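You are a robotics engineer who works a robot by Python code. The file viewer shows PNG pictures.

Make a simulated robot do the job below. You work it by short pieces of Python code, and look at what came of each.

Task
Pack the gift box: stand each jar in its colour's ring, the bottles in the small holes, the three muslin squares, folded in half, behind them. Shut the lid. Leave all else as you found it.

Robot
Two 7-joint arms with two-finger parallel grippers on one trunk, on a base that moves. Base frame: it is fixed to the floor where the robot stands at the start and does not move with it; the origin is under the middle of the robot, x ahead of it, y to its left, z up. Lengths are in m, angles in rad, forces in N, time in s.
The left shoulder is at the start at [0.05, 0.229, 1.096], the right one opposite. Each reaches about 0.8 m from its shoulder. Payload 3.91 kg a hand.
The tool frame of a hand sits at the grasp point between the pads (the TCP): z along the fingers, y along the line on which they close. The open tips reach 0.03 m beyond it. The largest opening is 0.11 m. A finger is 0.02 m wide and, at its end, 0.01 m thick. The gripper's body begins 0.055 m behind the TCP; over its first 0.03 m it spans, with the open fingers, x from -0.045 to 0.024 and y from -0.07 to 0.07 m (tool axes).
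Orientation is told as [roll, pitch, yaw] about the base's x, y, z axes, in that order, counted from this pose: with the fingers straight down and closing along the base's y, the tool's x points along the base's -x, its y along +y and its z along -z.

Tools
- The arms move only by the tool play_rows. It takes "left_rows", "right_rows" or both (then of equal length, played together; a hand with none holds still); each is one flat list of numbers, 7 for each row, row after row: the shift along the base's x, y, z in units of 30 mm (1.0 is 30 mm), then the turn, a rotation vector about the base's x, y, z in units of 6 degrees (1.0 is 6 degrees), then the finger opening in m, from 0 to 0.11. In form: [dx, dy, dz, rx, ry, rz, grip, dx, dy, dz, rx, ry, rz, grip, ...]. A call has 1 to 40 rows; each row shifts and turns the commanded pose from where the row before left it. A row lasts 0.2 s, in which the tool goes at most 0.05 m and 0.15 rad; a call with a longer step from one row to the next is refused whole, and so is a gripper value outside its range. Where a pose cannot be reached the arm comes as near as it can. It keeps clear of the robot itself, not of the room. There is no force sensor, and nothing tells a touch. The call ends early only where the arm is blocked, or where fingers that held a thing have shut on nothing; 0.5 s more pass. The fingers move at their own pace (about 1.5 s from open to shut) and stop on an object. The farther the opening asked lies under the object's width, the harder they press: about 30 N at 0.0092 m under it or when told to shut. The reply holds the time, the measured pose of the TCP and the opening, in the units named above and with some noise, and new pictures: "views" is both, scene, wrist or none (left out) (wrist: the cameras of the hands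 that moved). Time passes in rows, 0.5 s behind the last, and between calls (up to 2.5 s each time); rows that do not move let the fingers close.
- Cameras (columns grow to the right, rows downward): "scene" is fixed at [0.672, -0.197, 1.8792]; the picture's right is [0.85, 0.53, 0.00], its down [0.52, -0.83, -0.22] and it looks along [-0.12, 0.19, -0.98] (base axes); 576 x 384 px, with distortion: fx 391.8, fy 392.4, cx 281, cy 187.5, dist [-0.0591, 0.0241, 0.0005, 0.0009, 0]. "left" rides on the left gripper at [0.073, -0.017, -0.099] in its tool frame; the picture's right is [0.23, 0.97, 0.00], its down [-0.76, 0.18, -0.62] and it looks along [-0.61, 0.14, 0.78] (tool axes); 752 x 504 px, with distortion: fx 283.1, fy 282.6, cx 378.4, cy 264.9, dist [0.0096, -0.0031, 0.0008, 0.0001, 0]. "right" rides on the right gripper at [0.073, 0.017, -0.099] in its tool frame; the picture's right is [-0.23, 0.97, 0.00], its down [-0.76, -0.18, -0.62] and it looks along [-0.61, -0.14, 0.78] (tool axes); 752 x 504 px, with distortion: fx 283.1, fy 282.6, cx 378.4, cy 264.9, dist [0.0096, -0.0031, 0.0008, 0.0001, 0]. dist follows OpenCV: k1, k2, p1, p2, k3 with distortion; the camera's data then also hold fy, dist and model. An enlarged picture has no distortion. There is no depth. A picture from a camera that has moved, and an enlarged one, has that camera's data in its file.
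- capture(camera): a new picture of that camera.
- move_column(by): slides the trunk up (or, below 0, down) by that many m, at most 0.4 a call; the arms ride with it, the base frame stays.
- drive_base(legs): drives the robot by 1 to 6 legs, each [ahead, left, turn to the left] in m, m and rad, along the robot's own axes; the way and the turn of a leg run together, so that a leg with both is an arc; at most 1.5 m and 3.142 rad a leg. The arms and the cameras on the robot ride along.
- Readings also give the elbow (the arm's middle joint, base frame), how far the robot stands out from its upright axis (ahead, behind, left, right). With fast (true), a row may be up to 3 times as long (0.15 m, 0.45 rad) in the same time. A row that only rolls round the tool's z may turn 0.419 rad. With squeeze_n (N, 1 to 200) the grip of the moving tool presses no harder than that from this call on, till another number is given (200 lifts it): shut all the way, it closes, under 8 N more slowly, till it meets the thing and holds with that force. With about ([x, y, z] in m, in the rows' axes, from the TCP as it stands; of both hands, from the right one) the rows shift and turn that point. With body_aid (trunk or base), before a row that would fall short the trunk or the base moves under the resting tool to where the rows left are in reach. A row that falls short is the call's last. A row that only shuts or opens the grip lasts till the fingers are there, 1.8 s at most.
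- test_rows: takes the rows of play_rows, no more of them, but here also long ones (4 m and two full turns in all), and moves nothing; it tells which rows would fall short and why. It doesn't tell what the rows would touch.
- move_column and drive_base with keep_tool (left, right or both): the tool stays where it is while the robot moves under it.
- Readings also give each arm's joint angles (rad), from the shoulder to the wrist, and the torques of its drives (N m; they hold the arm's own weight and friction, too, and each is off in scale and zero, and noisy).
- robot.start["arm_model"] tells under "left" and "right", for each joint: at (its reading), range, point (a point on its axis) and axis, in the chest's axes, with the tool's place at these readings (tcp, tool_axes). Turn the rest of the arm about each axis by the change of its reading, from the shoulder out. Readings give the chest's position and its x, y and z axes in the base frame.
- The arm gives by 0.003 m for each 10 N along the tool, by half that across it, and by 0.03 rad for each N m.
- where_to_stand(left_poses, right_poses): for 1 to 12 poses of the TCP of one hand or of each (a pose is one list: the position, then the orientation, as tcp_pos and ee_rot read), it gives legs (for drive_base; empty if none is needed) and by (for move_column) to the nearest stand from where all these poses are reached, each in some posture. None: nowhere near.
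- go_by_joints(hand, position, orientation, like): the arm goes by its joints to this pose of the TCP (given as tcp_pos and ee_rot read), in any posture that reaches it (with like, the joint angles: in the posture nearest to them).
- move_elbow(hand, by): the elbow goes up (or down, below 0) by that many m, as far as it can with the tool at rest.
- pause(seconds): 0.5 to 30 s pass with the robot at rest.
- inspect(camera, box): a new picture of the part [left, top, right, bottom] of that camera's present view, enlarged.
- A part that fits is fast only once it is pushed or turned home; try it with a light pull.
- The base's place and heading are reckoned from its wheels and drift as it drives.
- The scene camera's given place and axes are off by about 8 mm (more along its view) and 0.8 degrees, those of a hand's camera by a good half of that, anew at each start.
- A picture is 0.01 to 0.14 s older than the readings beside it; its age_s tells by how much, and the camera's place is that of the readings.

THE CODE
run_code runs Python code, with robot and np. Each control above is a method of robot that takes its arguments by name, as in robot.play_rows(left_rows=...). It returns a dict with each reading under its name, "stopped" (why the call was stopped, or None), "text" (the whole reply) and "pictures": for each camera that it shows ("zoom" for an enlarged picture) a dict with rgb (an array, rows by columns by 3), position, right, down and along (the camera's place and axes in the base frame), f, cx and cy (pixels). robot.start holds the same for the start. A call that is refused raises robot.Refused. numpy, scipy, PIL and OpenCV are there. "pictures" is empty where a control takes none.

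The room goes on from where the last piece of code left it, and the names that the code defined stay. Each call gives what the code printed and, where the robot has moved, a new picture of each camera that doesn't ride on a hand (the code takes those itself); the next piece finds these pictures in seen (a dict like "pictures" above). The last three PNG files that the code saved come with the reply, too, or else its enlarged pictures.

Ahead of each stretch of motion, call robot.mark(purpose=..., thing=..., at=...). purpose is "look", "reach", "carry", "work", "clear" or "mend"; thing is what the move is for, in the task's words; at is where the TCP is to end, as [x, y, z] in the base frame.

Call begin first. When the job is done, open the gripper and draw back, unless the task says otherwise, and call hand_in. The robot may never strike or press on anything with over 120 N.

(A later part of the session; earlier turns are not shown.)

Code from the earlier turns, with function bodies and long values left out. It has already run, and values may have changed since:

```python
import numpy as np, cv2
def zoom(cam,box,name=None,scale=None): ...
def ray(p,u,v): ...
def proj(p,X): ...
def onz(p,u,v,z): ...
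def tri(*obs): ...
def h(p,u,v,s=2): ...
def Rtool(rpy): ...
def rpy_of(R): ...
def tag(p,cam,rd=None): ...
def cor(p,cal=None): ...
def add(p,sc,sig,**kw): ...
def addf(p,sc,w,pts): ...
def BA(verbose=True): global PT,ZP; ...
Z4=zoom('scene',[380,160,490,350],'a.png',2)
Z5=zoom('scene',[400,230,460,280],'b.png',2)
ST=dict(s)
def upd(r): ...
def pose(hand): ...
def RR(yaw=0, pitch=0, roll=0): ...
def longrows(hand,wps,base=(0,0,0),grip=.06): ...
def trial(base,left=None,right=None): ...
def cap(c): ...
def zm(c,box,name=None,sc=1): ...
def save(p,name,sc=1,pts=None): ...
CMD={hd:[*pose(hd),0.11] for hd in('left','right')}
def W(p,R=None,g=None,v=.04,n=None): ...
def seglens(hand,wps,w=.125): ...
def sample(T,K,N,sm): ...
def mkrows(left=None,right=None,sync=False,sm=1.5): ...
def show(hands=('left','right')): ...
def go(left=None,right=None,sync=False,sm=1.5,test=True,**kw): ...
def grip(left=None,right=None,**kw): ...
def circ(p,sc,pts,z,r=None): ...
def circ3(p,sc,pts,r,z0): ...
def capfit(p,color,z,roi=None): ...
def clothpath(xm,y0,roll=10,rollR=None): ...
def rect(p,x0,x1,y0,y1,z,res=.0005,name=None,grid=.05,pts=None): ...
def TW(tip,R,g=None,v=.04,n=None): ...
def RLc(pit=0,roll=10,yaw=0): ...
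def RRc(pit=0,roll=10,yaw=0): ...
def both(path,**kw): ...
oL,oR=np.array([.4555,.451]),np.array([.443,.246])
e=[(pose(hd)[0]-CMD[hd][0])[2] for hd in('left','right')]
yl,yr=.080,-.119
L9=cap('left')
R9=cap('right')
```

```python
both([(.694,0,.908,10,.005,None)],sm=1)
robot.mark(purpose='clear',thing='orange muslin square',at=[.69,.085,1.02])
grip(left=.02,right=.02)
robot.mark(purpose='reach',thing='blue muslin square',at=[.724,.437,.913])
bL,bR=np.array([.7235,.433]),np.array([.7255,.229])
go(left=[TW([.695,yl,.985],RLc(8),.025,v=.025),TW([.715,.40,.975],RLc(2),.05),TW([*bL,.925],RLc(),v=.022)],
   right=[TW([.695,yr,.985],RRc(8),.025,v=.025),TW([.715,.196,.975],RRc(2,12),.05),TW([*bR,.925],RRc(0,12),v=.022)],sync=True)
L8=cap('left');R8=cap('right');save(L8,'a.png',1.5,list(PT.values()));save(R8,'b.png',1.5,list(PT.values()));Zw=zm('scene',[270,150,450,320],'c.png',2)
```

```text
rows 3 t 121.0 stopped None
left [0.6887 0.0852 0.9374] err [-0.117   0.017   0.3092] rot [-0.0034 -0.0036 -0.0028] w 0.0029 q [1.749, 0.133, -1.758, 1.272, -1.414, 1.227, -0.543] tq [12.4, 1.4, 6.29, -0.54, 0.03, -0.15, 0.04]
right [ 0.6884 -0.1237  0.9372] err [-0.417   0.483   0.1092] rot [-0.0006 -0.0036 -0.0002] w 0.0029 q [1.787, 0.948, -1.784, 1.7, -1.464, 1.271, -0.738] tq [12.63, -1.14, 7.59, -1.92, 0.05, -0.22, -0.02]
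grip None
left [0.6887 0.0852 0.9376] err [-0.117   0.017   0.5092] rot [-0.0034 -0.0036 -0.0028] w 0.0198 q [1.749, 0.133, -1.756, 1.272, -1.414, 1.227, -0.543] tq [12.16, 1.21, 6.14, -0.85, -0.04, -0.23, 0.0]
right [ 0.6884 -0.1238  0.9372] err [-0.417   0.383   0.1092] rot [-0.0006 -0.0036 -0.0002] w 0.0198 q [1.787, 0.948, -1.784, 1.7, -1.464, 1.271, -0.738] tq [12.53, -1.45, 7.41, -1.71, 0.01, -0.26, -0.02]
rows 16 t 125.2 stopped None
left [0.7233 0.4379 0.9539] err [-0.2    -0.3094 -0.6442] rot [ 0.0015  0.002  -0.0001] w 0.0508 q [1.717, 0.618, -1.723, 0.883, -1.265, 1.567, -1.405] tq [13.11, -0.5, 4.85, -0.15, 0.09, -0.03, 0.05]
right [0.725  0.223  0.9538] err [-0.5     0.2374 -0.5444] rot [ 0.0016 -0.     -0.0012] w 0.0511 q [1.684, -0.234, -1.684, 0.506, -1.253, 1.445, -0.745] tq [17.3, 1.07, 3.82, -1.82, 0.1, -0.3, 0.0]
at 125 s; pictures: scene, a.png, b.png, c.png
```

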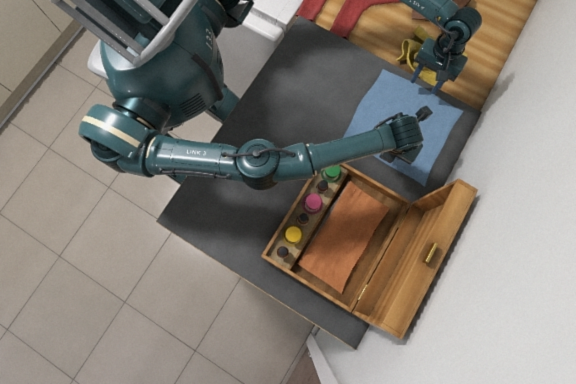

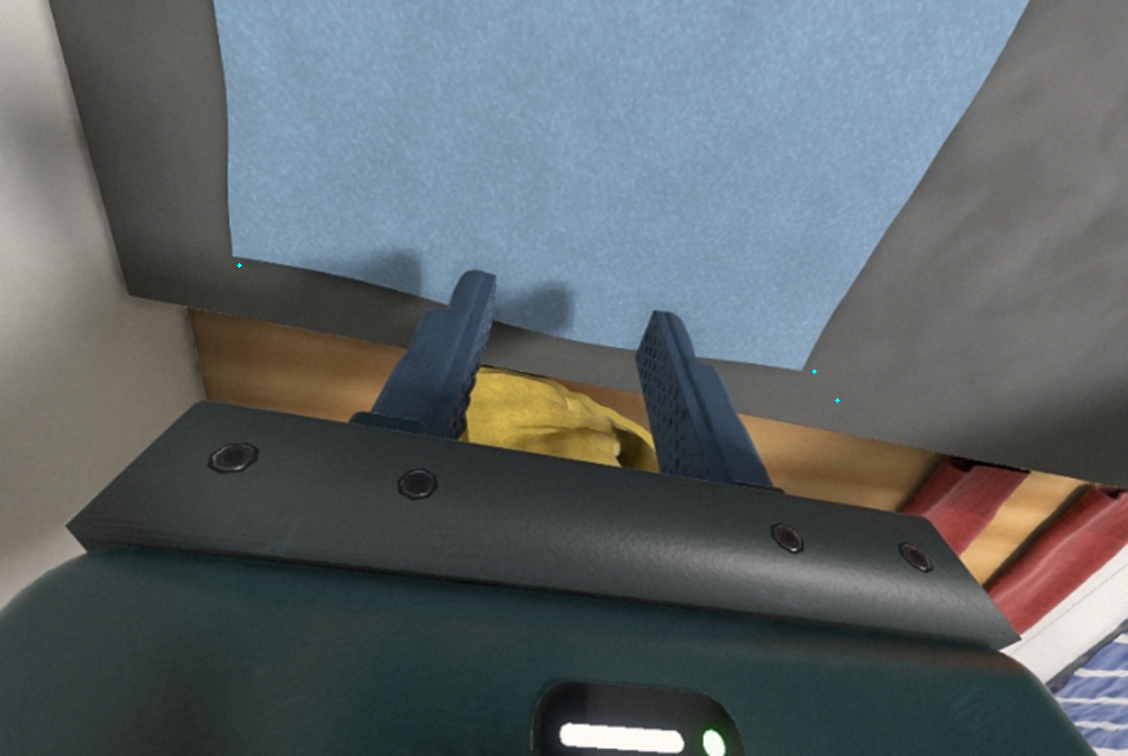

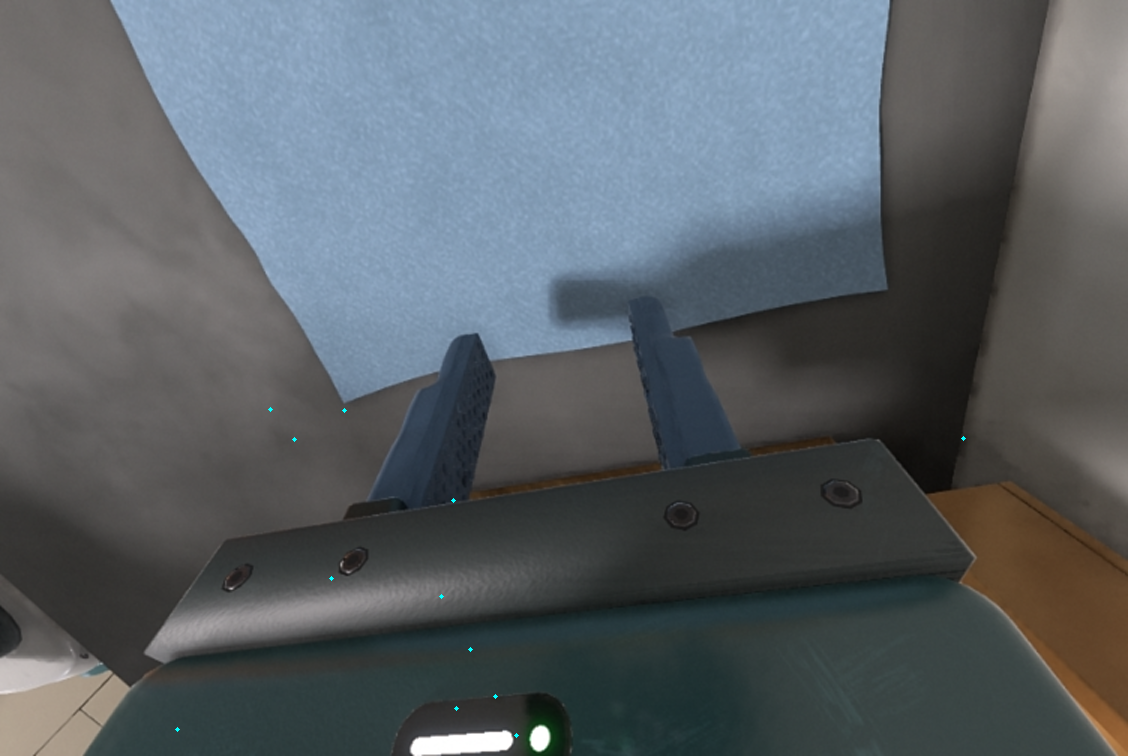

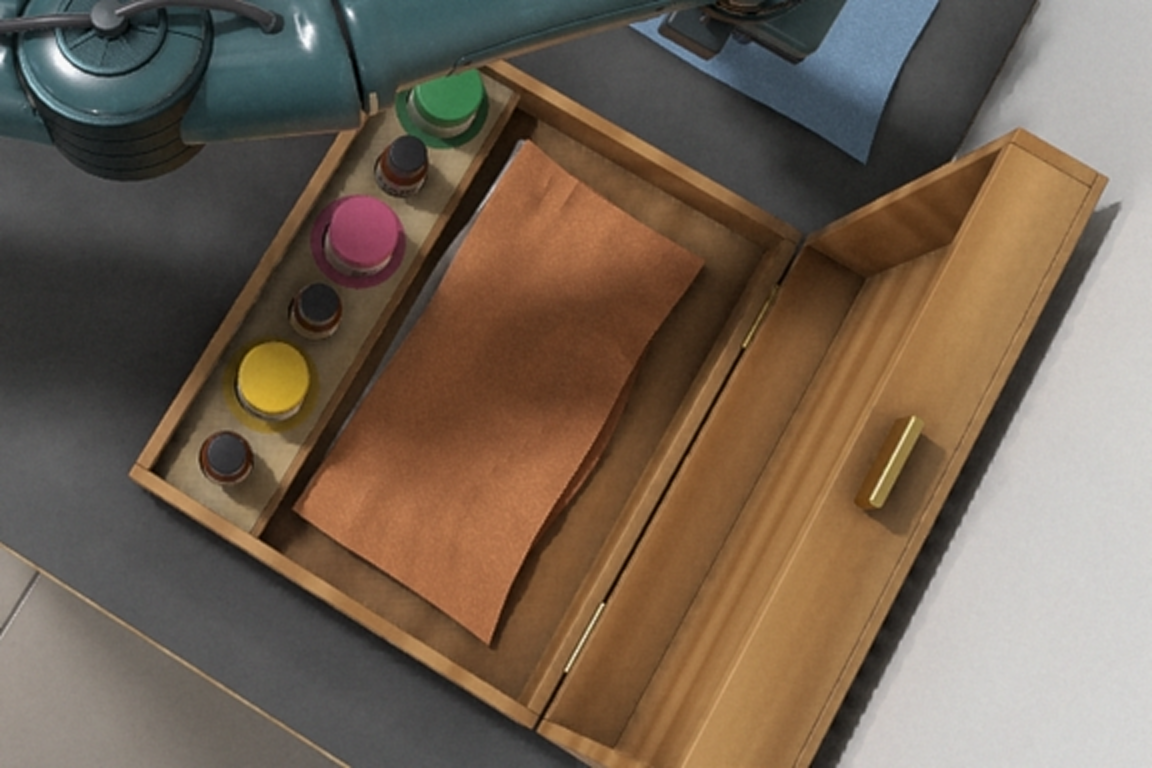

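```python
for z in(.880,.883):
    for p,a,b in((L8,(233,256),(803,371)),(R8,(887,289),(344,402))):
        q=cor(p);a=onz(*h(q,*a,1.5),z);b=onz(*h(q,*b,1.5),z);print(z,a,b,(a+b)/2,np.linalg.norm(a-b))
print(onz(*h(cor(L8),560,340,1.5),.883),onz(*h(cor(R8),570,351,1.5),.883))
bL,bR=np.array([.727,.431]),np.array([.728,.231])
yl,yr=.079,-.116
def bluepath():
    return dict(left=[TW([*bL,.94],RLc(),v=.02),TW([bL[0]-.005,bL[1]-.01,1.02],RLc(8),v=.022),TW([.715,bL[1]-.06,1.07],RLc(15),v=.028),TW([.76,yl+.03,1.07],RLc(28),v=.035),TW([.795,yl,1.06],RLc(32),v=.02),TW([.808,yl,1.035],RLc(32),v=.015)],
     right=[TW([*bR,.94],RRc(0,12),v=.02),TW([bR[0]-.005,bR[1]-.01,1.02],RRc(8,12),v=.022),TW([.716,bR[1]-.06,1.07],RRc(15,12),v=.028),TW([.76,yr+.03,1.07],RRc(28),v=.035),TW([.795,yr,1.06],RRc(32),v=.02),TW([.808,yr,1.035],RRc(32),v=.015)])
bp=bluepath()
bp['left'].insert(0,TW([*bL,.88],RLc()));bp['right'].insert(0,TW([*bR,.88],RRc(0,12)))
rows,_,N=mkrows(sync=True,**bp);print(N,robot.test_rows(**rows)['text'])
```

```text
0.88 [0.8538 0.4515 0.88  ] [0.6025 0.4496 0.88  ] [0.7282 0.4505 0.88  ] 0.25129754021184114
0.88 [0.8573 0.2083 0.88  ] [0.6046 0.2057 0.88  ] [0.7309 0.207  0.88  ] 0.25262762342800954
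0.883 [0.8519 0.4504 0.883 ] [0.6048 0.4486 0.883 ] [0.7284 0.4495 0.883 ] 0.24708921646851154
0.883 [0.8554 0.2093 0.883 ] [0.6069 0.2068 0.883 ] [0.7312 0.2081 0.883 ] 0.2485240399699771
[0.7202 0.4576 0.883 ] [0.7227 0.2099 0.883 ]
24 every row is in reach
at 125 s; pictures: scene
```

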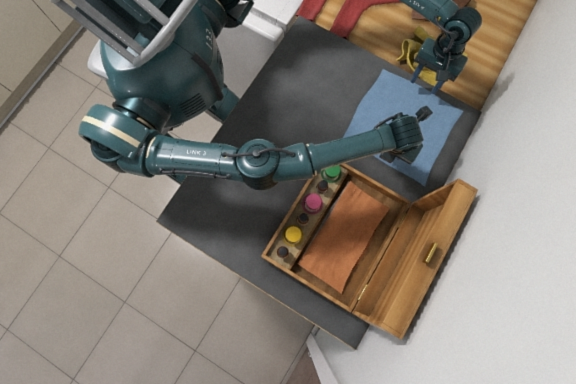

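```python
bL,bR=np.array([.7268,.431]),np.array([.7293,.231])
go(left=[TW([*bL,.891],RLc(),v=.02),TW([*bL,.879],RLc(),v=.006)],right=[TW([*bR,.892],RRc(0,12),v=.02),TW([*bR,.8803],RRc(0,12),v=.006)],sync=True)
e=[(pose(hd)[0]-CMD[hd][0])[2] for hd in('left','right')]
if min(e)>.0012:
    robot.mark(purpose='work',thing='blue muslin square (fold in half)',at=[.72,.426,1.05])
    grip(left=0.0,right=0.0,squeeze_n=30)
L9=cap('left');R9=cap('right');save(L9,'a.png',1.3);save(R9,'b.png',1.3)
```

```text
rows 6 t 127.3 stopped None
left [0.7265 0.4362 0.9123] err [-0.3    -0.0094  3.7558] rot [-0.0015 -0.002   0.0026] w 0.051 q [1.639, 0.609, -1.723, 0.869, -1.279, 1.494, -1.421] tq [9.6, -0.91, 3.51, 0.28, 0.25, -0.07, -0.01]
right [0.7283 0.2254 0.9141] err [-1.      0.6374  4.4556] rot [ 0.0036 -0.002  -0.0016] w 0.0498 q [1.609, -0.264, -1.703, 0.445, -1.276, 1.391, -0.784] tq [13.29, 1.38, 2.02, -2.01, -0.35, -0.24, -0.06]
grip None
left [0.7273 0.4362 0.912 ] err [ 0.5    -0.0094  3.4558] rot [ 0.0005 -0.0049  0.0011] w 0.0046 q [1.639, 0.609, -1.723, 0.874, -1.283, 1.489, -1.421] tq [9.86, 0.02, 3.29, 0.32, 0.16, 0.45, 0.01]
right [0.729 0.225 0.914] err [-0.3     0.2374  4.3556] rot [ 0.0036 -0.0049  0.0007] w 0.0043 q [1.609, -0.264, -1.705, 0.449, -1.278, 1.389, -0.785] tq [12.91, 0.35, 2.45, -1.6, -0.06, 0.06, -0.01]
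at 132 s; pictures: scene, a.png, b.png
```

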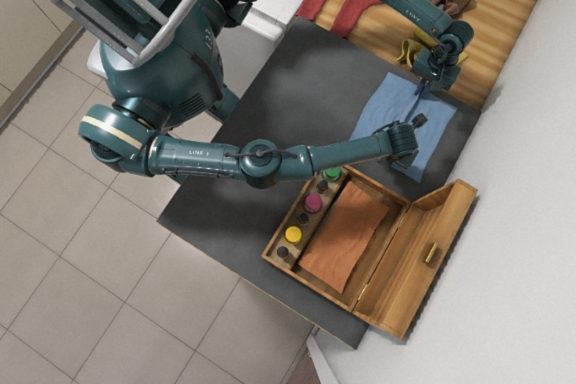

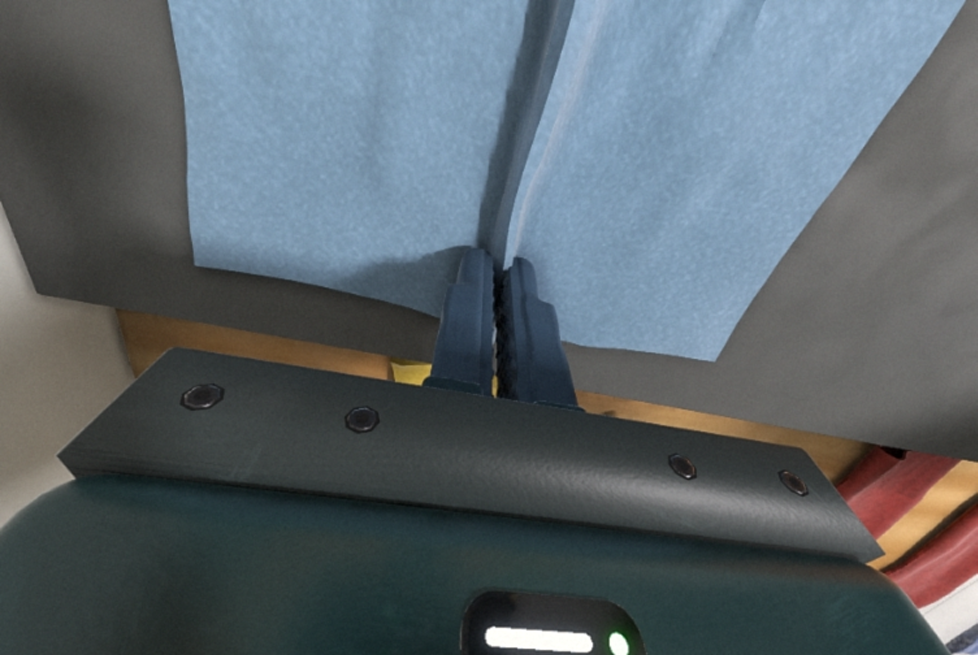

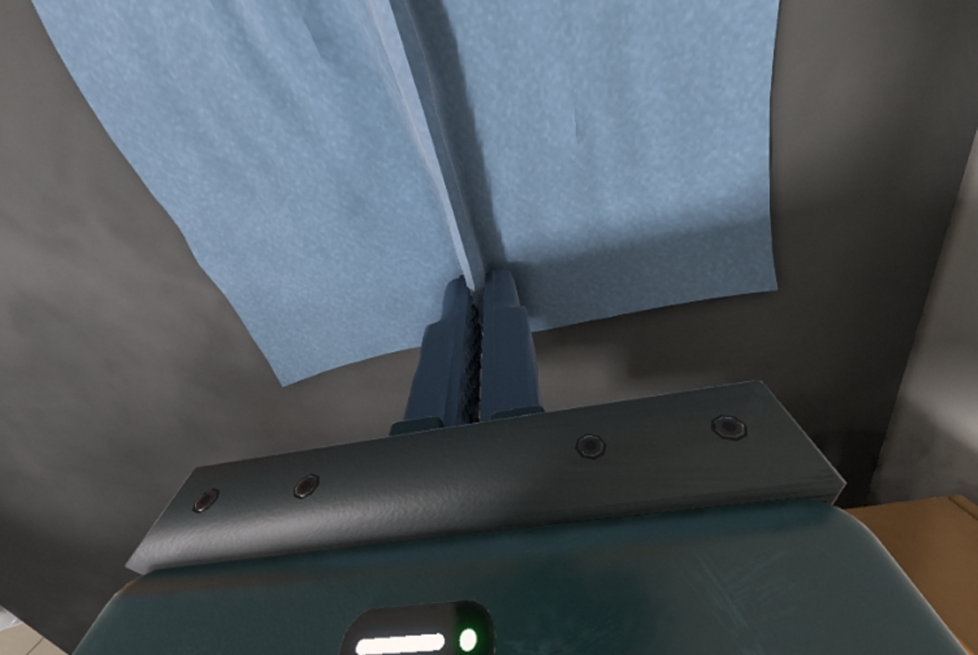

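```python
yl,yr=.080,-.118
bp=bluepath()
go(left=bp['left'][:2],right=bp['right'][:2],sync=True)
assert min(ST['left_width'],ST['right_width'])>.001
robot.mark(purpose='carry',thing='blue muslin square',at=[.69,.085,.942])
go(left=bp['left'][2:],right=bp['right'][2:],sync=True)
L9=cap('left');R9=cap('right');save(L9,'a.png',1.3);save(R9,'b.png',1.3);Zw=zm('scene',[270,150,480,330],'c.png',2)
```

```text
rows 9 t 134.7 stopped None
left [0.7176 0.4263 1.0495] err [-0.046   0.1075  0.2462] rot [ 0.001   0.001  -0.0017] w 0.0023 q [1.888, 0.682, -1.688, 1.031, -1.269, 1.588, -1.302] tq [11.66, -1.0, 5.4, -0.74, 0.14, -0.21, -0.02]
right [0.7198 0.2152 1.0489] err [-0.3553  0.417  -0.1546] rot [0.0022 0.0017 0.0013] w 0.0023 q [1.869, -0.133, -1.648, 0.717, -1.278, 1.464, -0.616] tq [16.29, 2.18, 4.99, -2.56, 0.09, -0.22, -0.09]
rows 16 t 138.5 stopped None
left [0.7929 0.0844 1.0597] err [ 0.7153 -0.5423 -0.309 ] rot [-0.0006 -0.0021 -0.0024] w 0.0023 q [1.888, 0.005, -1.723, 0.935, -1.534, 1.136, -0.693] tq [12.97, 2.4, 4.94, -1.24, -0.31, -0.56, 0.06]
right [ 0.7921 -0.1222  1.06  ] err [-0.0847  0.7423 -0.009 ] rot [0.0004 0.0019 0.0051] w 0.0023 q [1.967, 0.81, -1.784, 1.442, -1.553, 1.148, -0.824] tq [14.22, -2.16, 7.53, -2.32, -0.29, -0.62, 0.02]
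at 140 s; pictures: scene, a.png, b.png, c.png
```

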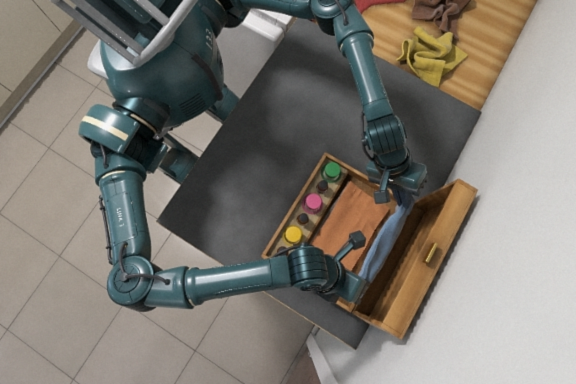

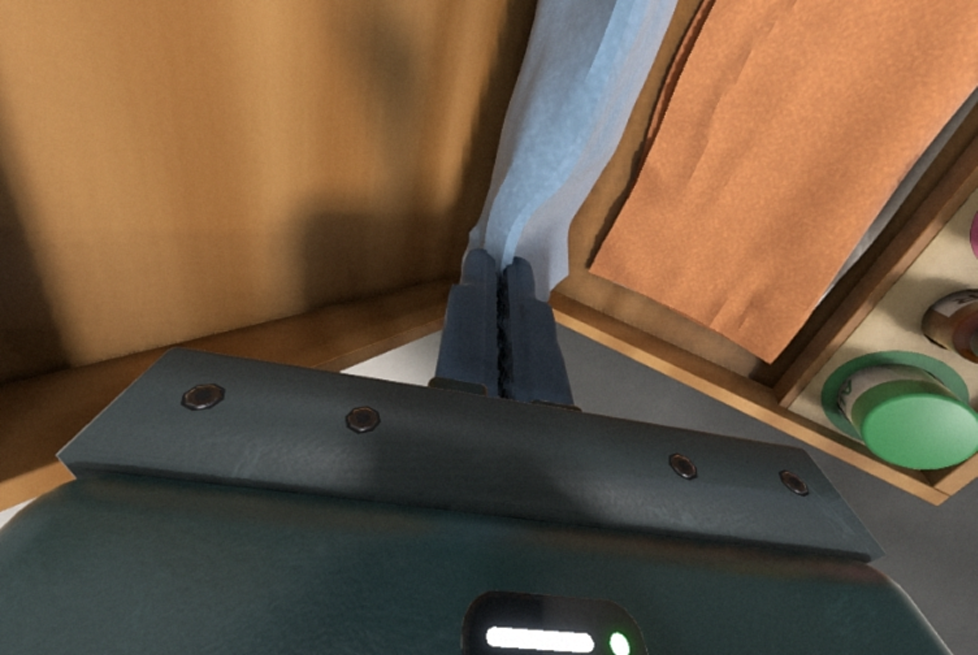

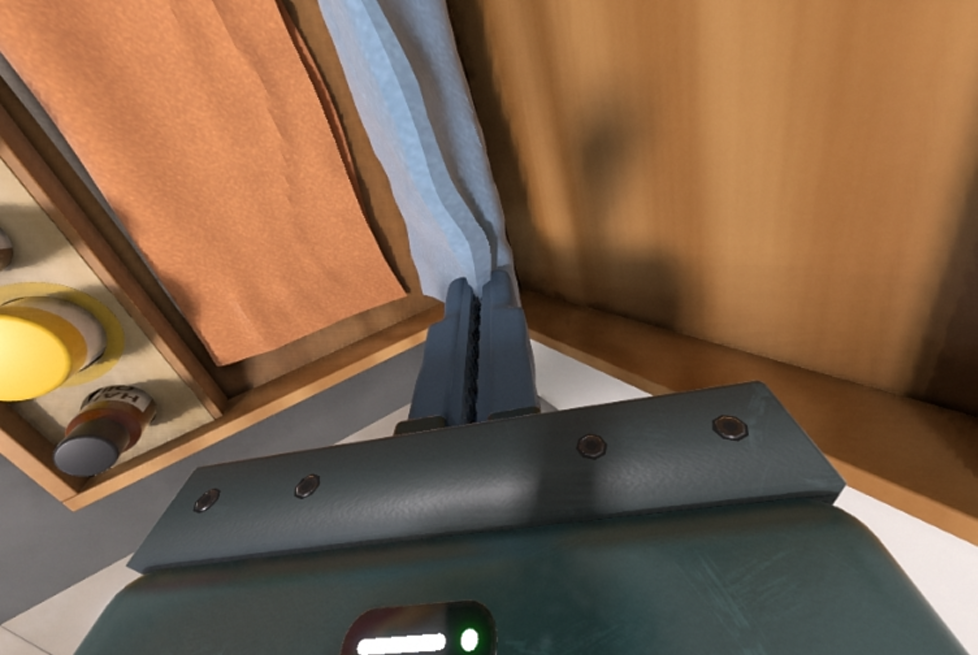

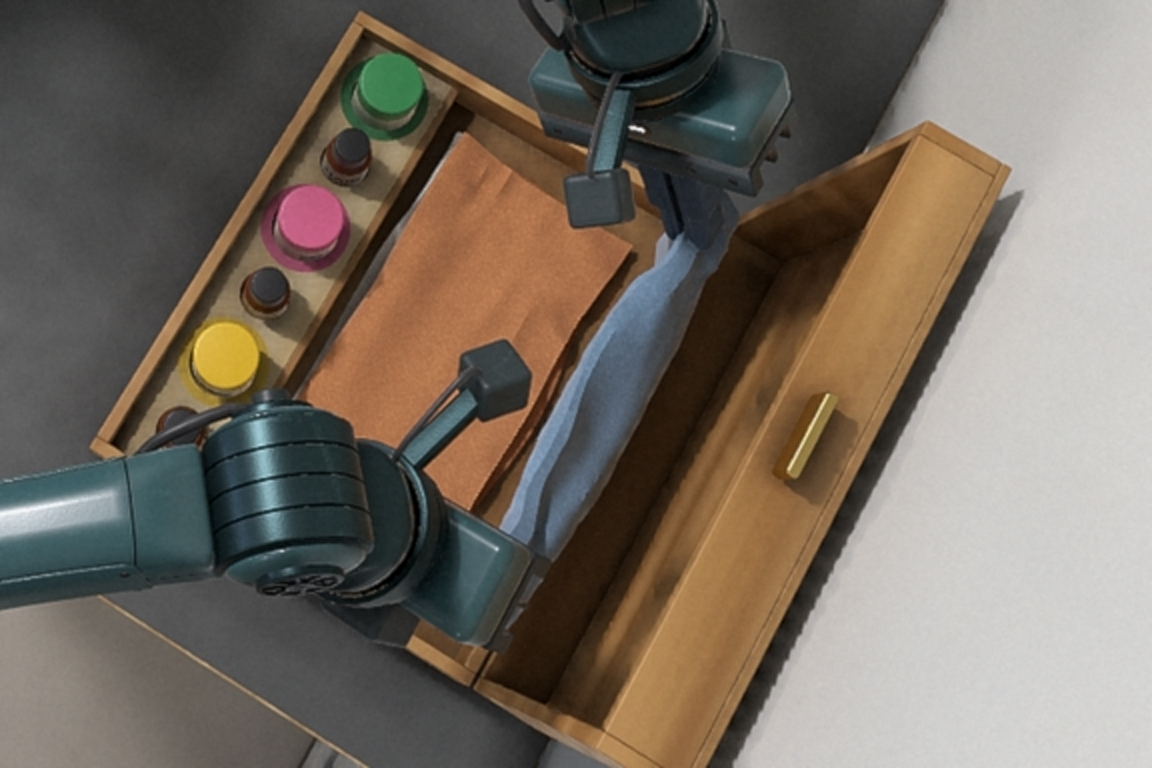

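```python
both([(.804,0,1.018,31,.012,None),(.749,0,.961,21,.014,None),(.711,0,.925,13,.012,None),(.695,0,.912,10,.009,None)])
L9=cap('left');R9=cap('right');save(L9,'a.png',1.3);save(R9,'b.png',1.3);Zw=zm('scene',[270,150,480,330],'c.png',2)
```

```text
rows 15 t 143.4 stopped None
left [0.6899 0.0847 0.9407] err [ 0.083  -0.483  -0.3908] rot [-0.0004 -0.0056  0.0046] w 0.0023 q [1.751, 0.129, -1.747, 1.265, -1.417, 1.237, -0.538] tq [12.65, 0.89, 6.16, -0.6, -0.1, -0.28, 0.04]
right [ 0.6896 -0.1225  0.9411] err [-0.217   0.683   0.0092] rot [ 0.0014 -0.0036 -0.0022] w 0.0023 q [1.854, 0.934, -1.861, 1.693, -1.426, 1.241, -0.74] tq [12.49, -2.01, 7.41, -2.29, 0.06, -0.18, -0.05]
at 143 s; pictures: scene, a.png, b.png, c.png
```

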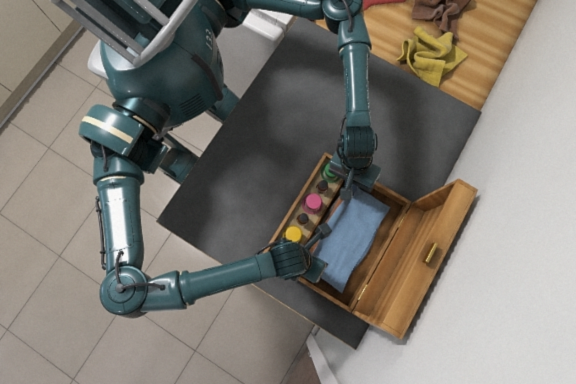

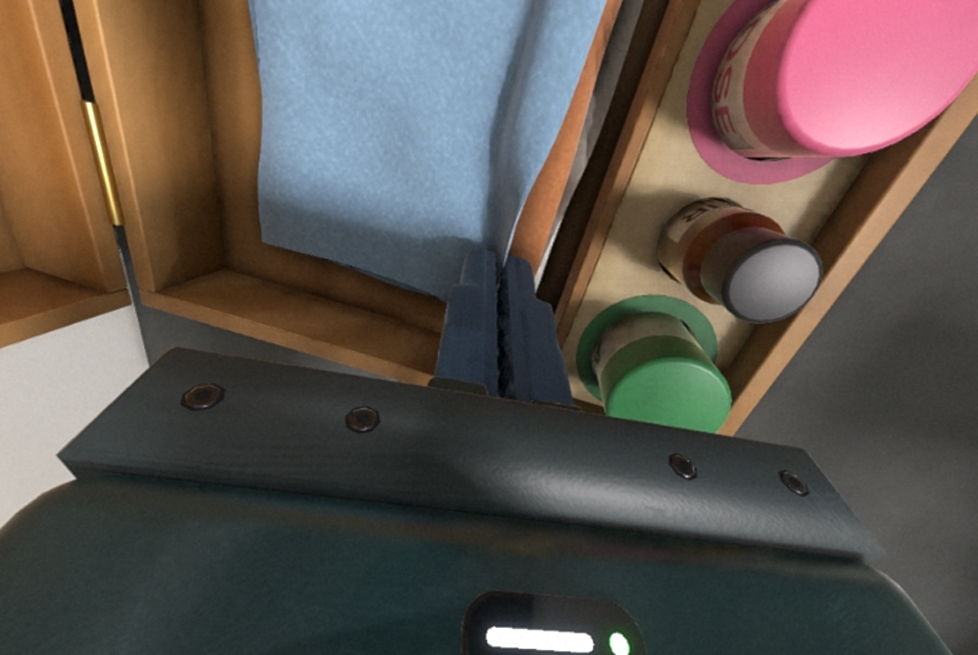

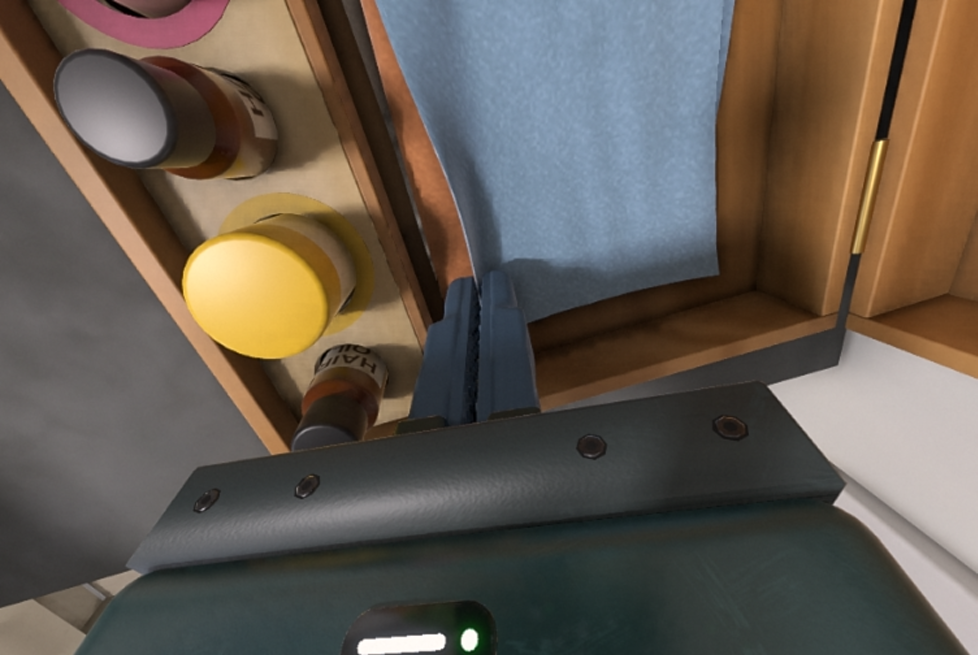

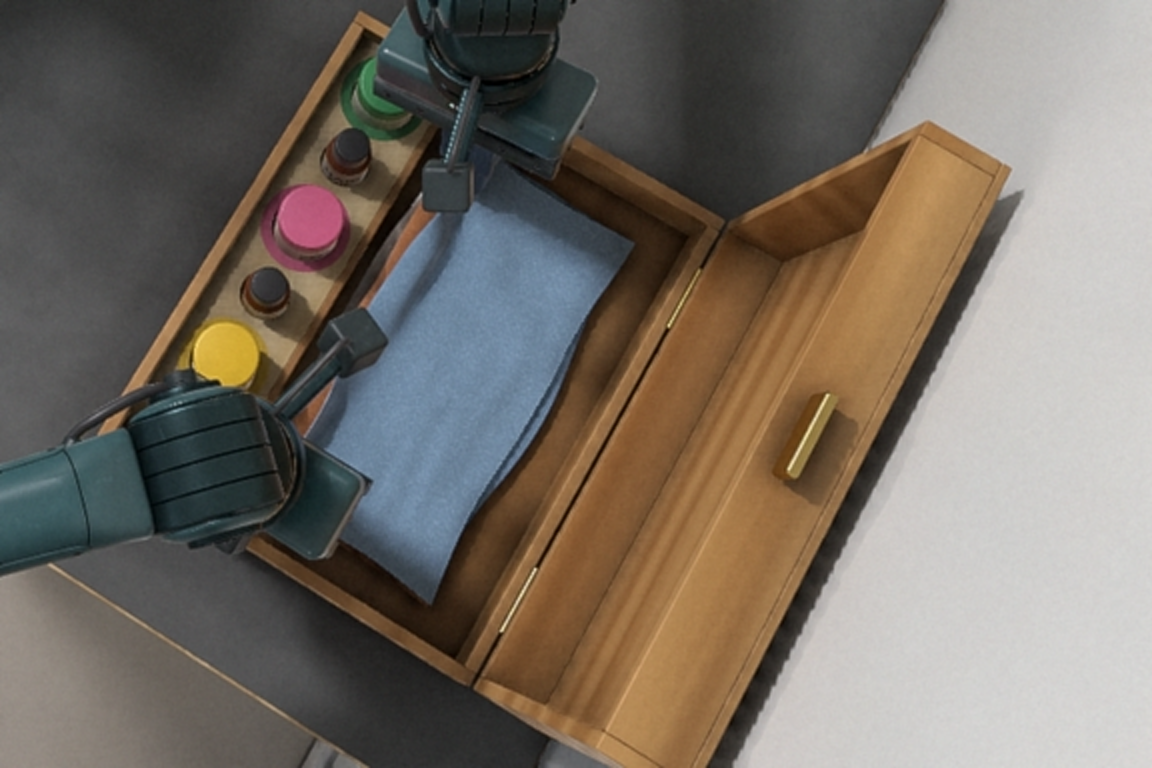

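```python
robot.mark(purpose='clear',thing='blue muslin square',at=[.69,-.123,1.02])
grip(left=.02,right=.02)
RH=RR(0,44)
robot.mark(purpose='reach',thing='lid handle',at=[.845,-.017,1.205])
go(left=[TW([.695,yl,.99],RLc(8),.025,v=.025),TW([.56,.33,1.03],RLc(5),.06)],
   right=[TW([.695,yr,.99],RRc(8),.025,v=.025),TW([.76,-.04,1.18],RR(-12,38,0),.06),TW([.82,-.017,1.225],RH,.065,v=.025)])
R10=cap('right');save(R10,'a.png',1.5);Rz=zm('right',[280,130,480,270],'b.png',1.5);Zw=zm('scene',[255,145,455,335],'c.png',2)
```

```text
grip None
left [0.6898 0.0845 0.9408] err [-0.017  -0.683  -0.2908] rot [-0.0004 -0.0056  0.0046] w 0.0204 q [1.751, 0.129, -1.747, 1.265, -1.417, 1.237, -0.538] tq [11.99, 1.63, 6.2, -1.13, 0.01, -0.21, -0.02]
right [ 0.6896 -0.1225  0.9411] err [-0.217   0.683   0.0092] rot [ 0.0014 -0.0036 -0.0022] w 0.0203 q [1.854, 0.934, -1.861, 1.695, -1.426, 1.241, -0.74] tq [12.55, -1.51, 7.48, -2.22, 0.06, -0.24, -0.06]
rows 20 t 148.4 stopped None
left [0.5576 0.3347 1.059 ] err [ 0.2014 -0.5028 -0.4307] rot [-0.0017 -0.0028  0.0014] w 0.0606 q [2.012, 0.967, -1.637, 1.868, -1.189, 1.588, -0.731] tq [8.53, -1.75, 6.11, -1.3, 0.06, -0.23, -0.01]
right [ 0.7986 -0.0159  1.247 ] err [-0.5602  1.1     0.4198] rot [ 0.0029 -0.0021 -0.0012] w 0.0644 q [2.203, 0.37, -1.7, 1.08, -1.649, 1.398, -2.339] tq [14.57, -0.88, 5.25, -3.51, -0.52, -0.54, -0.04]
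at 148 s; pictures: scene, a.png, b.png, c.png
```

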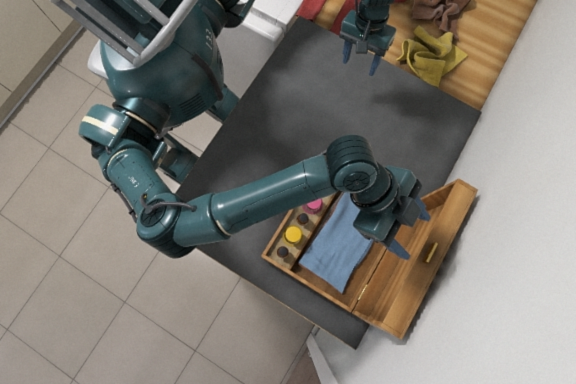

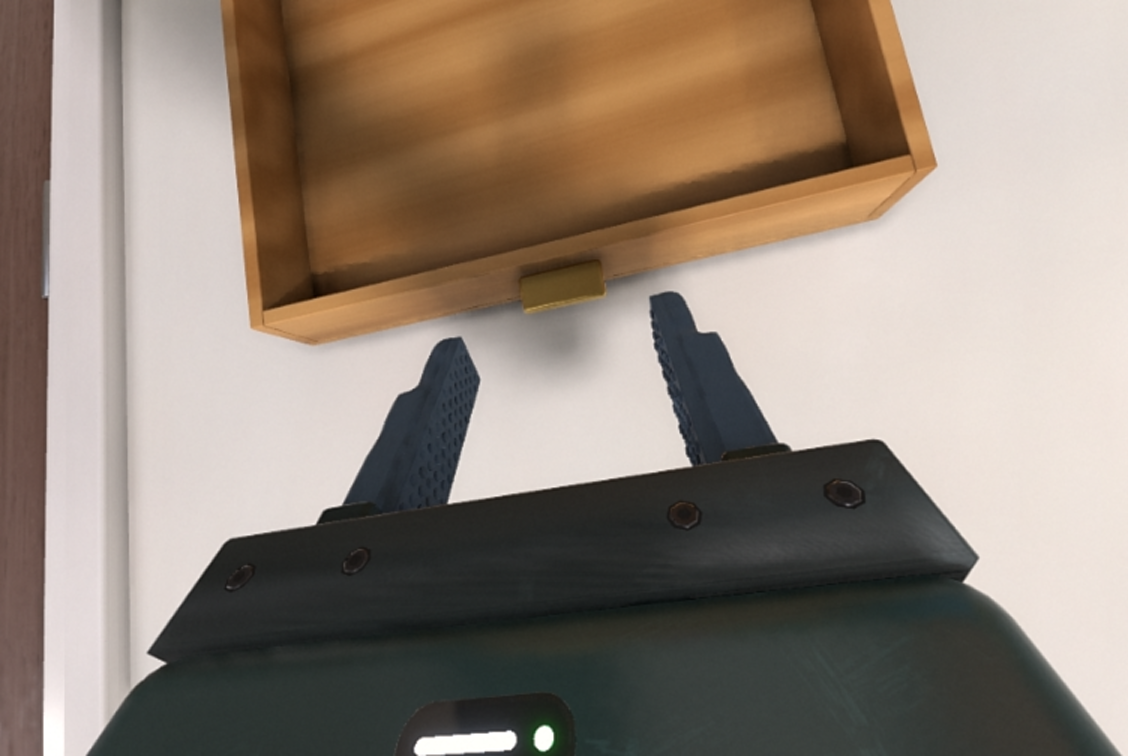

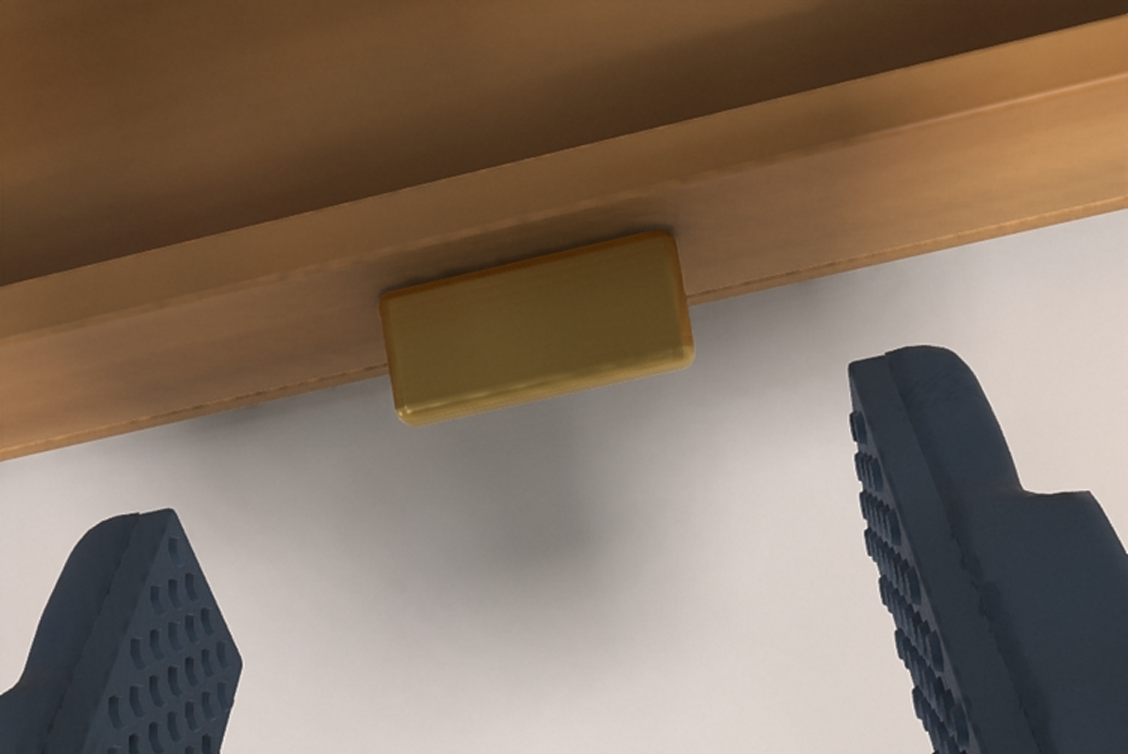

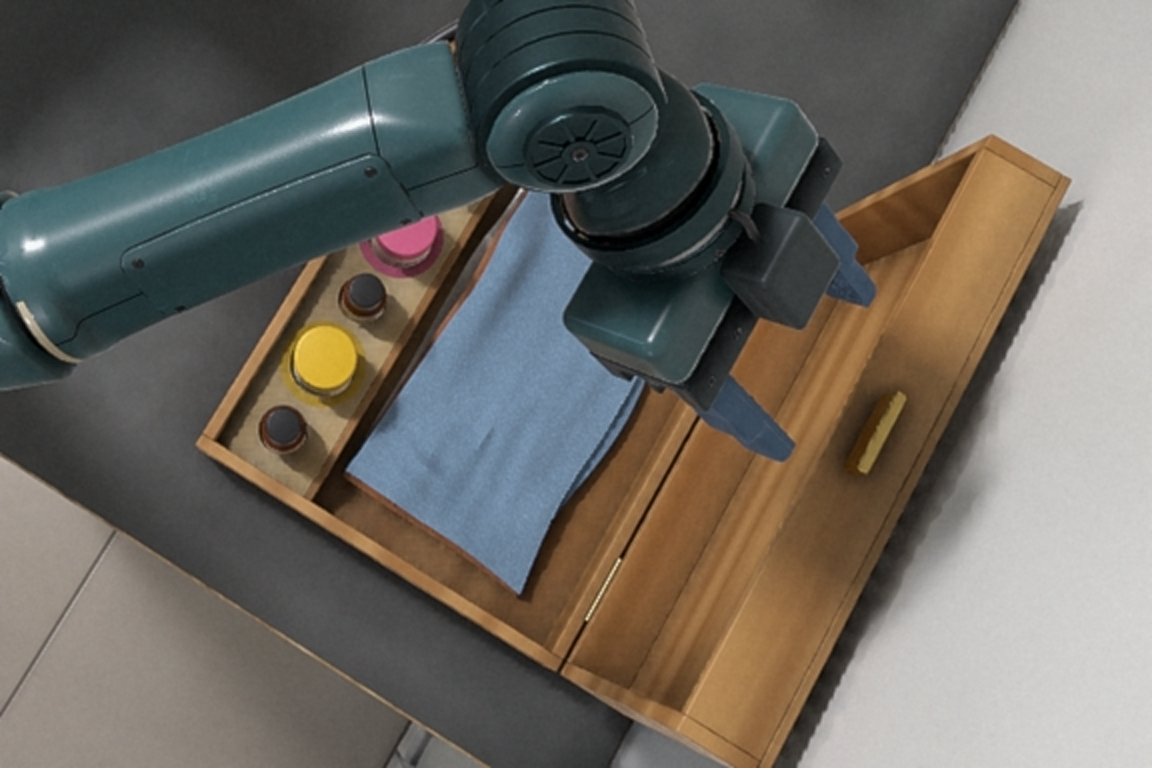

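```python
c4,c5=cor(tag(Z4,'scene')),cor(tag(Z5,'scene'));q=cor(R10);qz=cor(Rz)
print('rimL',tri(h(c4,668,74),h(q,936,167,1.5)))
print('rimR',tri(h(c4,357,672),h(q,252,329,1.5)))
print('topL',tri(h(c4,747,120),h(q,876,218,1.5)))
print('topR',tri(h(c4,441,720),h(q,314,345,1.5)))
print('hbaseR',tri(h(c5,456,492),h(qz,379,293,1.5)))
print('hbaseL',tri(h(c5,596,203),h(qz,673,228,1.5)))
print('htopR',tri(h(c5,506,484),h(qz,396,413,1.5)))
print('htopL',tri(h(c5,655,188),h(qz,695,350,1.5)))
def onx(p,u,v,x):
    o,d=ray(p,u,v);return o+d*(x-o[0])/d[0]
for x in(.846,.85,.854):
    a,b=onx(*h(q,936,167,1.5),x),onx(*h(q,252,329,1.5),x);print(a,b,np.linalg.norm(a-b))
for x in(.864,.868,.872):
    print([onx(*h(qz,u,v,1.5),x) for u,v in((379,293),(673,228),(396,413),(695,350))])
# hinge from the right hand camera while it was in the box
print('hinge',[onz(*h(cor(R9),u,v,1.3),z) for z in(.924,.927) for u,v in((881,141),(859,253))])
print('hinge scene',onz(*h(c4,281,529),.926),onz(*h(c4,438,242),.926))
```

```text
rimL (array([0.8458, 0.1313, 1.1816]), [0.0005, 0.0005])
rimR (array([ 0.8506, -0.1712,  1.1786]), [0.0022, 0.0022])
topL (array([0.8865, 0.1316, 1.1792]), [0.0005, 0.0005])
topR (array([ 0.8894, -0.1695,  1.1778]), [0.0019, 0.0019])
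hbaseR (array([ 0.8585, -0.0371,  1.1799]), [0.0018, 0.0018])
hbaseL (array([0.8567, 0.001 , 1.1812]), [0.002, 0.002])
htopR (array([ 0.8584, -0.0372,  1.1962]), [0.0017, 0.0017])
htopL (array([0.8572, 0.0013, 1.1971]), [0.0017, 0.0017])
[0.846  0.1308 1.1815] [ 0.846  -0.1635  1.1822] 0.29428709340932935
[0.85   0.1338 1.1795] [ 0.85   -0.1675  1.1802] 0.3012530701495904
[0.854  0.1367 1.1776] [ 0.854  -0.1715  1.1782] 0.3082190468898515
[array([ 0.864 , -0.0365,  1.1781]), array([0.864 , 0.0028, 1.1785]), array([ 0.864 , -0.0367,  1.1948]), array([0.864 , 0.0027, 1.1951])]
[array([ 0.868 , -0.0374,  1.1763]), array([0.868 , 0.0028, 1.1767]), array([ 0.868 , -0.0376,  1.1932]), array([0.868 , 0.0027, 1.1936])]
[array([ 0.872 , -0.0383,  1.1744]), array([0.872 , 0.0027, 1.1748]), array([ 0.872 , -0.0385,  1.1917]), array([0.872 , 0.0027, 1.1921])]
hinge [array([ 0.8421, -0.0984,  0.924 ]), array([ 0.8433, -0.1392,  0.924 ]), array([ 0.8386, -0.0977,  0.927 ]), array([ 0.8397, -0.1375,  0.927 ])]
hinge scene [ 0.8382 -0.1179  0.926 ] [0.8374 0.0818 0.926 ]
at 148 s; pictures: none, as the robot has not moved
```

```python
HG=np.array([.8405,.9275]);P0=np.array([.8655,1.191]);P1=np.array([.580,.9395])
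a0,a1=[np.arctan2(*(P-HG)[::-1]) for P in(P0,P1)];r0,r1=[np.linalg.norm(P-HG) for P in(P0,P1)]
PH0,PH1=39,50
def lidwp(f,v=.022,dr=0,dz=0,back=0,g=None):
    a=a0+(a1-a0)*f;r=r0+(r1-r0)*f+dr;P=HG+r*np.array([np.cos(a),np.sin(a)]);R=RR(0,PH0+(PH1-PH0)*f)
    return TW(np.array([P[0],-.017,P[1]+dz])+(.004-back)*R[:,2],R,g,v=v)
rows,_,N=mkrows(right=[lidwp(0)]+[lidwp(f) for f in np.linspace(0,1,13)[1:]]);print(N,robot.test_rows(**rows)['text'])
go(right=[lidwp(0,.018,back=.025),lidwp(0,.012)])
Rz=zm('right',[260,150,500,310],'a.png',1.5);Zw=zm('scene',[395,220,465,280],'b.png',2)
```

```text
24 every row is in reach
rows 6 t 149.9 stopped None
right [ 0.8488 -0.0156  1.2116] err [-0.3377  1.4     0.3942] rot [ 0.0023  0.0007 -0.0021] w 0.0644 q [2.087, 0.218, -1.698, 0.724, -1.607, 1.374, -2.539] tq [16.2, -0.47, 4.57, -2.69, -0.34, -0.56, -0.03]
at 150 s; pictures: scene, a.png, b.png
```

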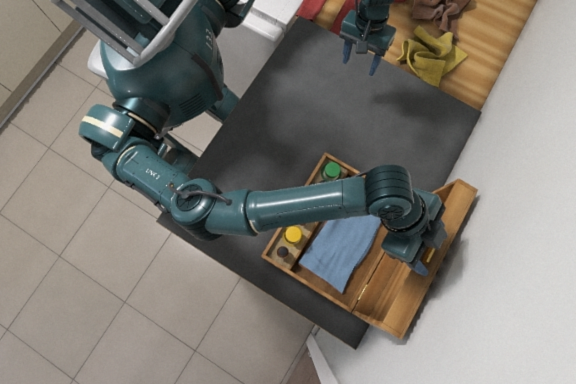

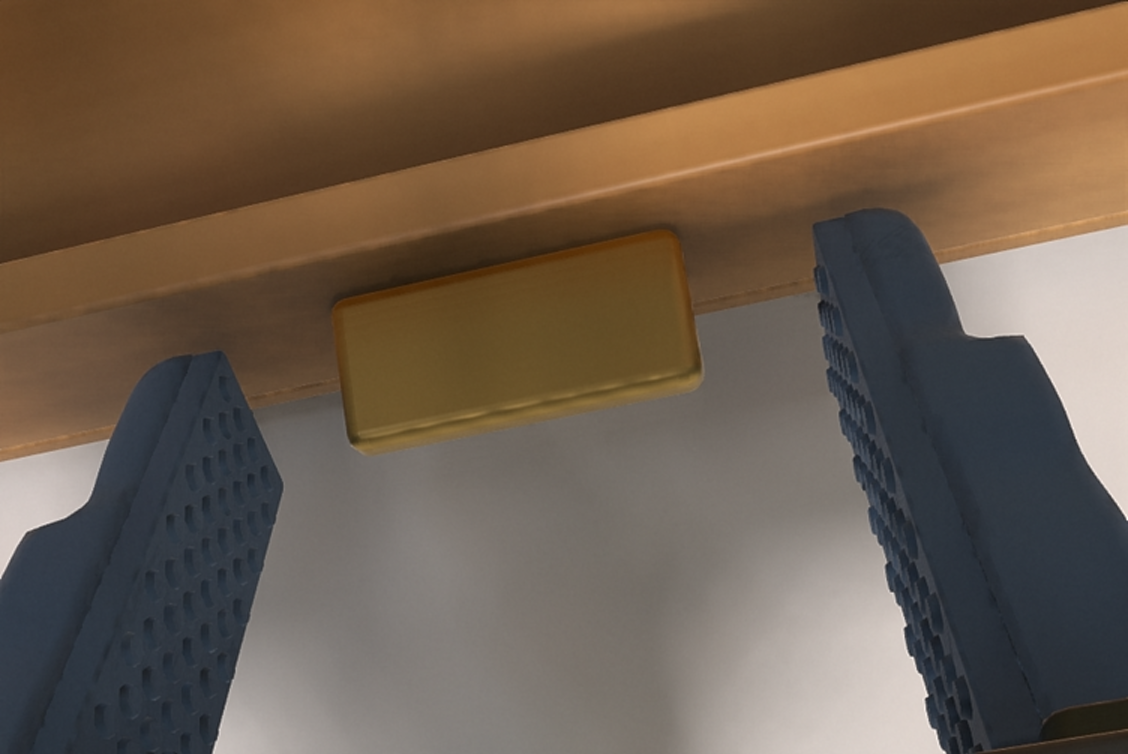

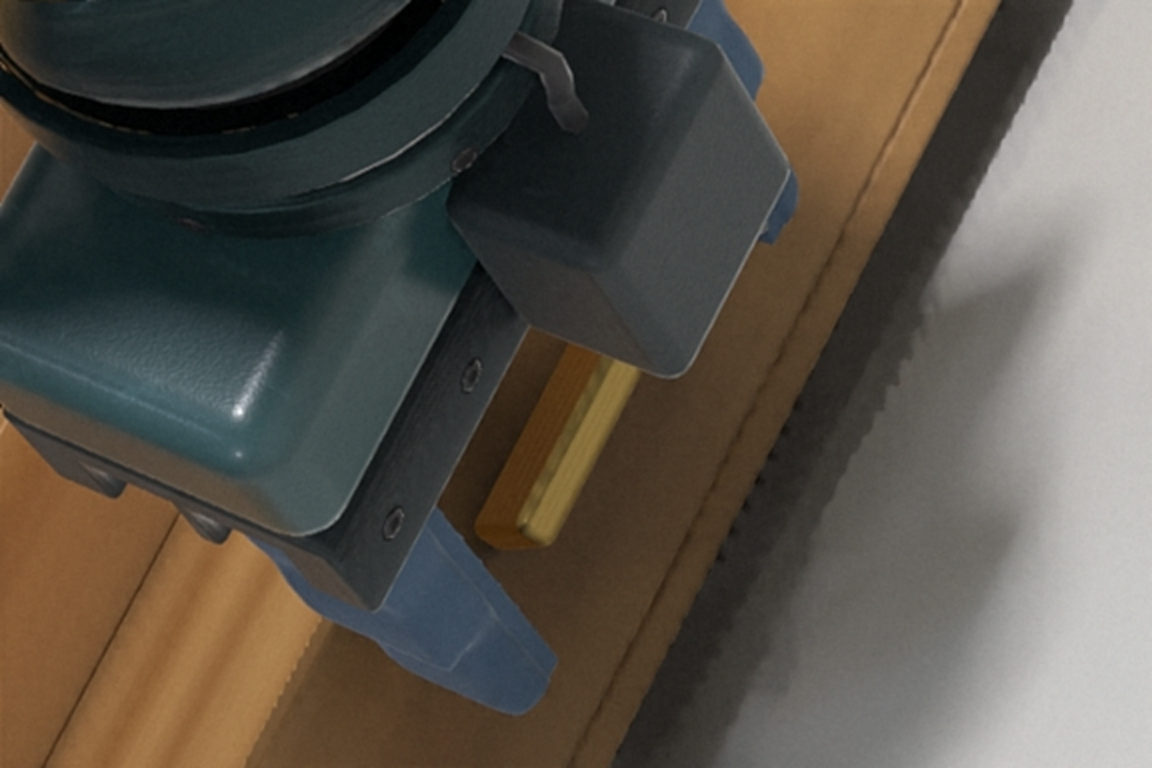

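```python
q2=cor(Rz)
for a,b in(((379,293),(331,302)),((673,228),(679,226)),((396,413),(348,446)),((695,350),(704,376))):
    X,e=tri(h(qz,*a,1.5),h(q2,*b,1.5));print(X,e,Rz['R'].T@(X-Rz['t']))
for x in(.860,.863,.866):
    P=[onx(*h(q2,u,v,1.5),x) for u,v in((331,302),(679,226),(348,446),(704,376))];print(x,P[1][1]-P[0][1],P[0],P[3])
cz=cor(Zw);print(onz(*h(cz,558,660),1.1965),onz(*h(cz,552,542),1.1965), Rz['t']+Rz['R']@[-.0096,-.0322,.03])
```

```text
[ 0.8652 -0.0368  1.1773] [0.0002, 0.0002] [ 0.0087 -0.0213  0.037 ]
[0.7576 0.0043 1.2279] [0.0004, 0.0004] [ 0.0607  0.0197 -0.0701]
[ 0.8668 -0.0373  1.1937] [0.0, 0.0] [-0.0028 -0.0217  0.0252]
[0.869  0.0028 1.1932] [0.0001, 0.0001] [-0.0041  0.0184  0.027 ]
0.86 0.03853923129508326 [ 0.86   -0.0352  1.1795] [0.86   0.0031 1.1963]
0.863 0.03942391089645919 [ 0.863  -0.0362  1.1781] [0.863  0.003  1.1953]
0.866 0.04030859049783512 [ 0.866  -0.0371  1.1767] [0.866  0.003  1.1942]
[ 0.8699 -0.0513  1.1965] [ 0.8622 -0.0378  1.1965] [ 0.8751 -0.0478  1.1942]
at 150 s; pictures: none, as the robot has not moved
```

```python
grip(right=0.0,squeeze_n=25)
assert .034<ST['right_width']<.043
robot.mark(purpose='work',thing='lid',at=[.56,-.017,.956])
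go(right=[lidwp(f,v=.018) for f in np.linspace(0,.35,6)[1:]],sm=1.2)
Rz=zm('right',[200,110,560,350],'a.png',1.5)
```

```text
grip None
right [ 0.8487 -0.0164  1.2116] err [-0.4377  0.6     0.3942] rot [ 0.0023 -0.0023 -0.0031] w 0.0398 q [2.087, 0.22, -1.698, 0.728, -1.609, 1.374, -2.536] tq [16.54, -0.91, 4.71, -1.78, 0.07, -0.62, 0.02]
rows 10 t 153.6 stopped None
right [ 0.7018 -0.0172  1.1802] err [-1.2539 -0.2    -0.8649] rot [-0.     -0.0021 -0.004 ] w 0.0398 q [2.248, 0.604, -1.731, 1.695, -1.686, 1.44, -1.962] tq [12.62, -2.08, 7.43, -3.54, -0.27, -0.89, 0.06]
at 154 s; pictures: scene, a.png
```

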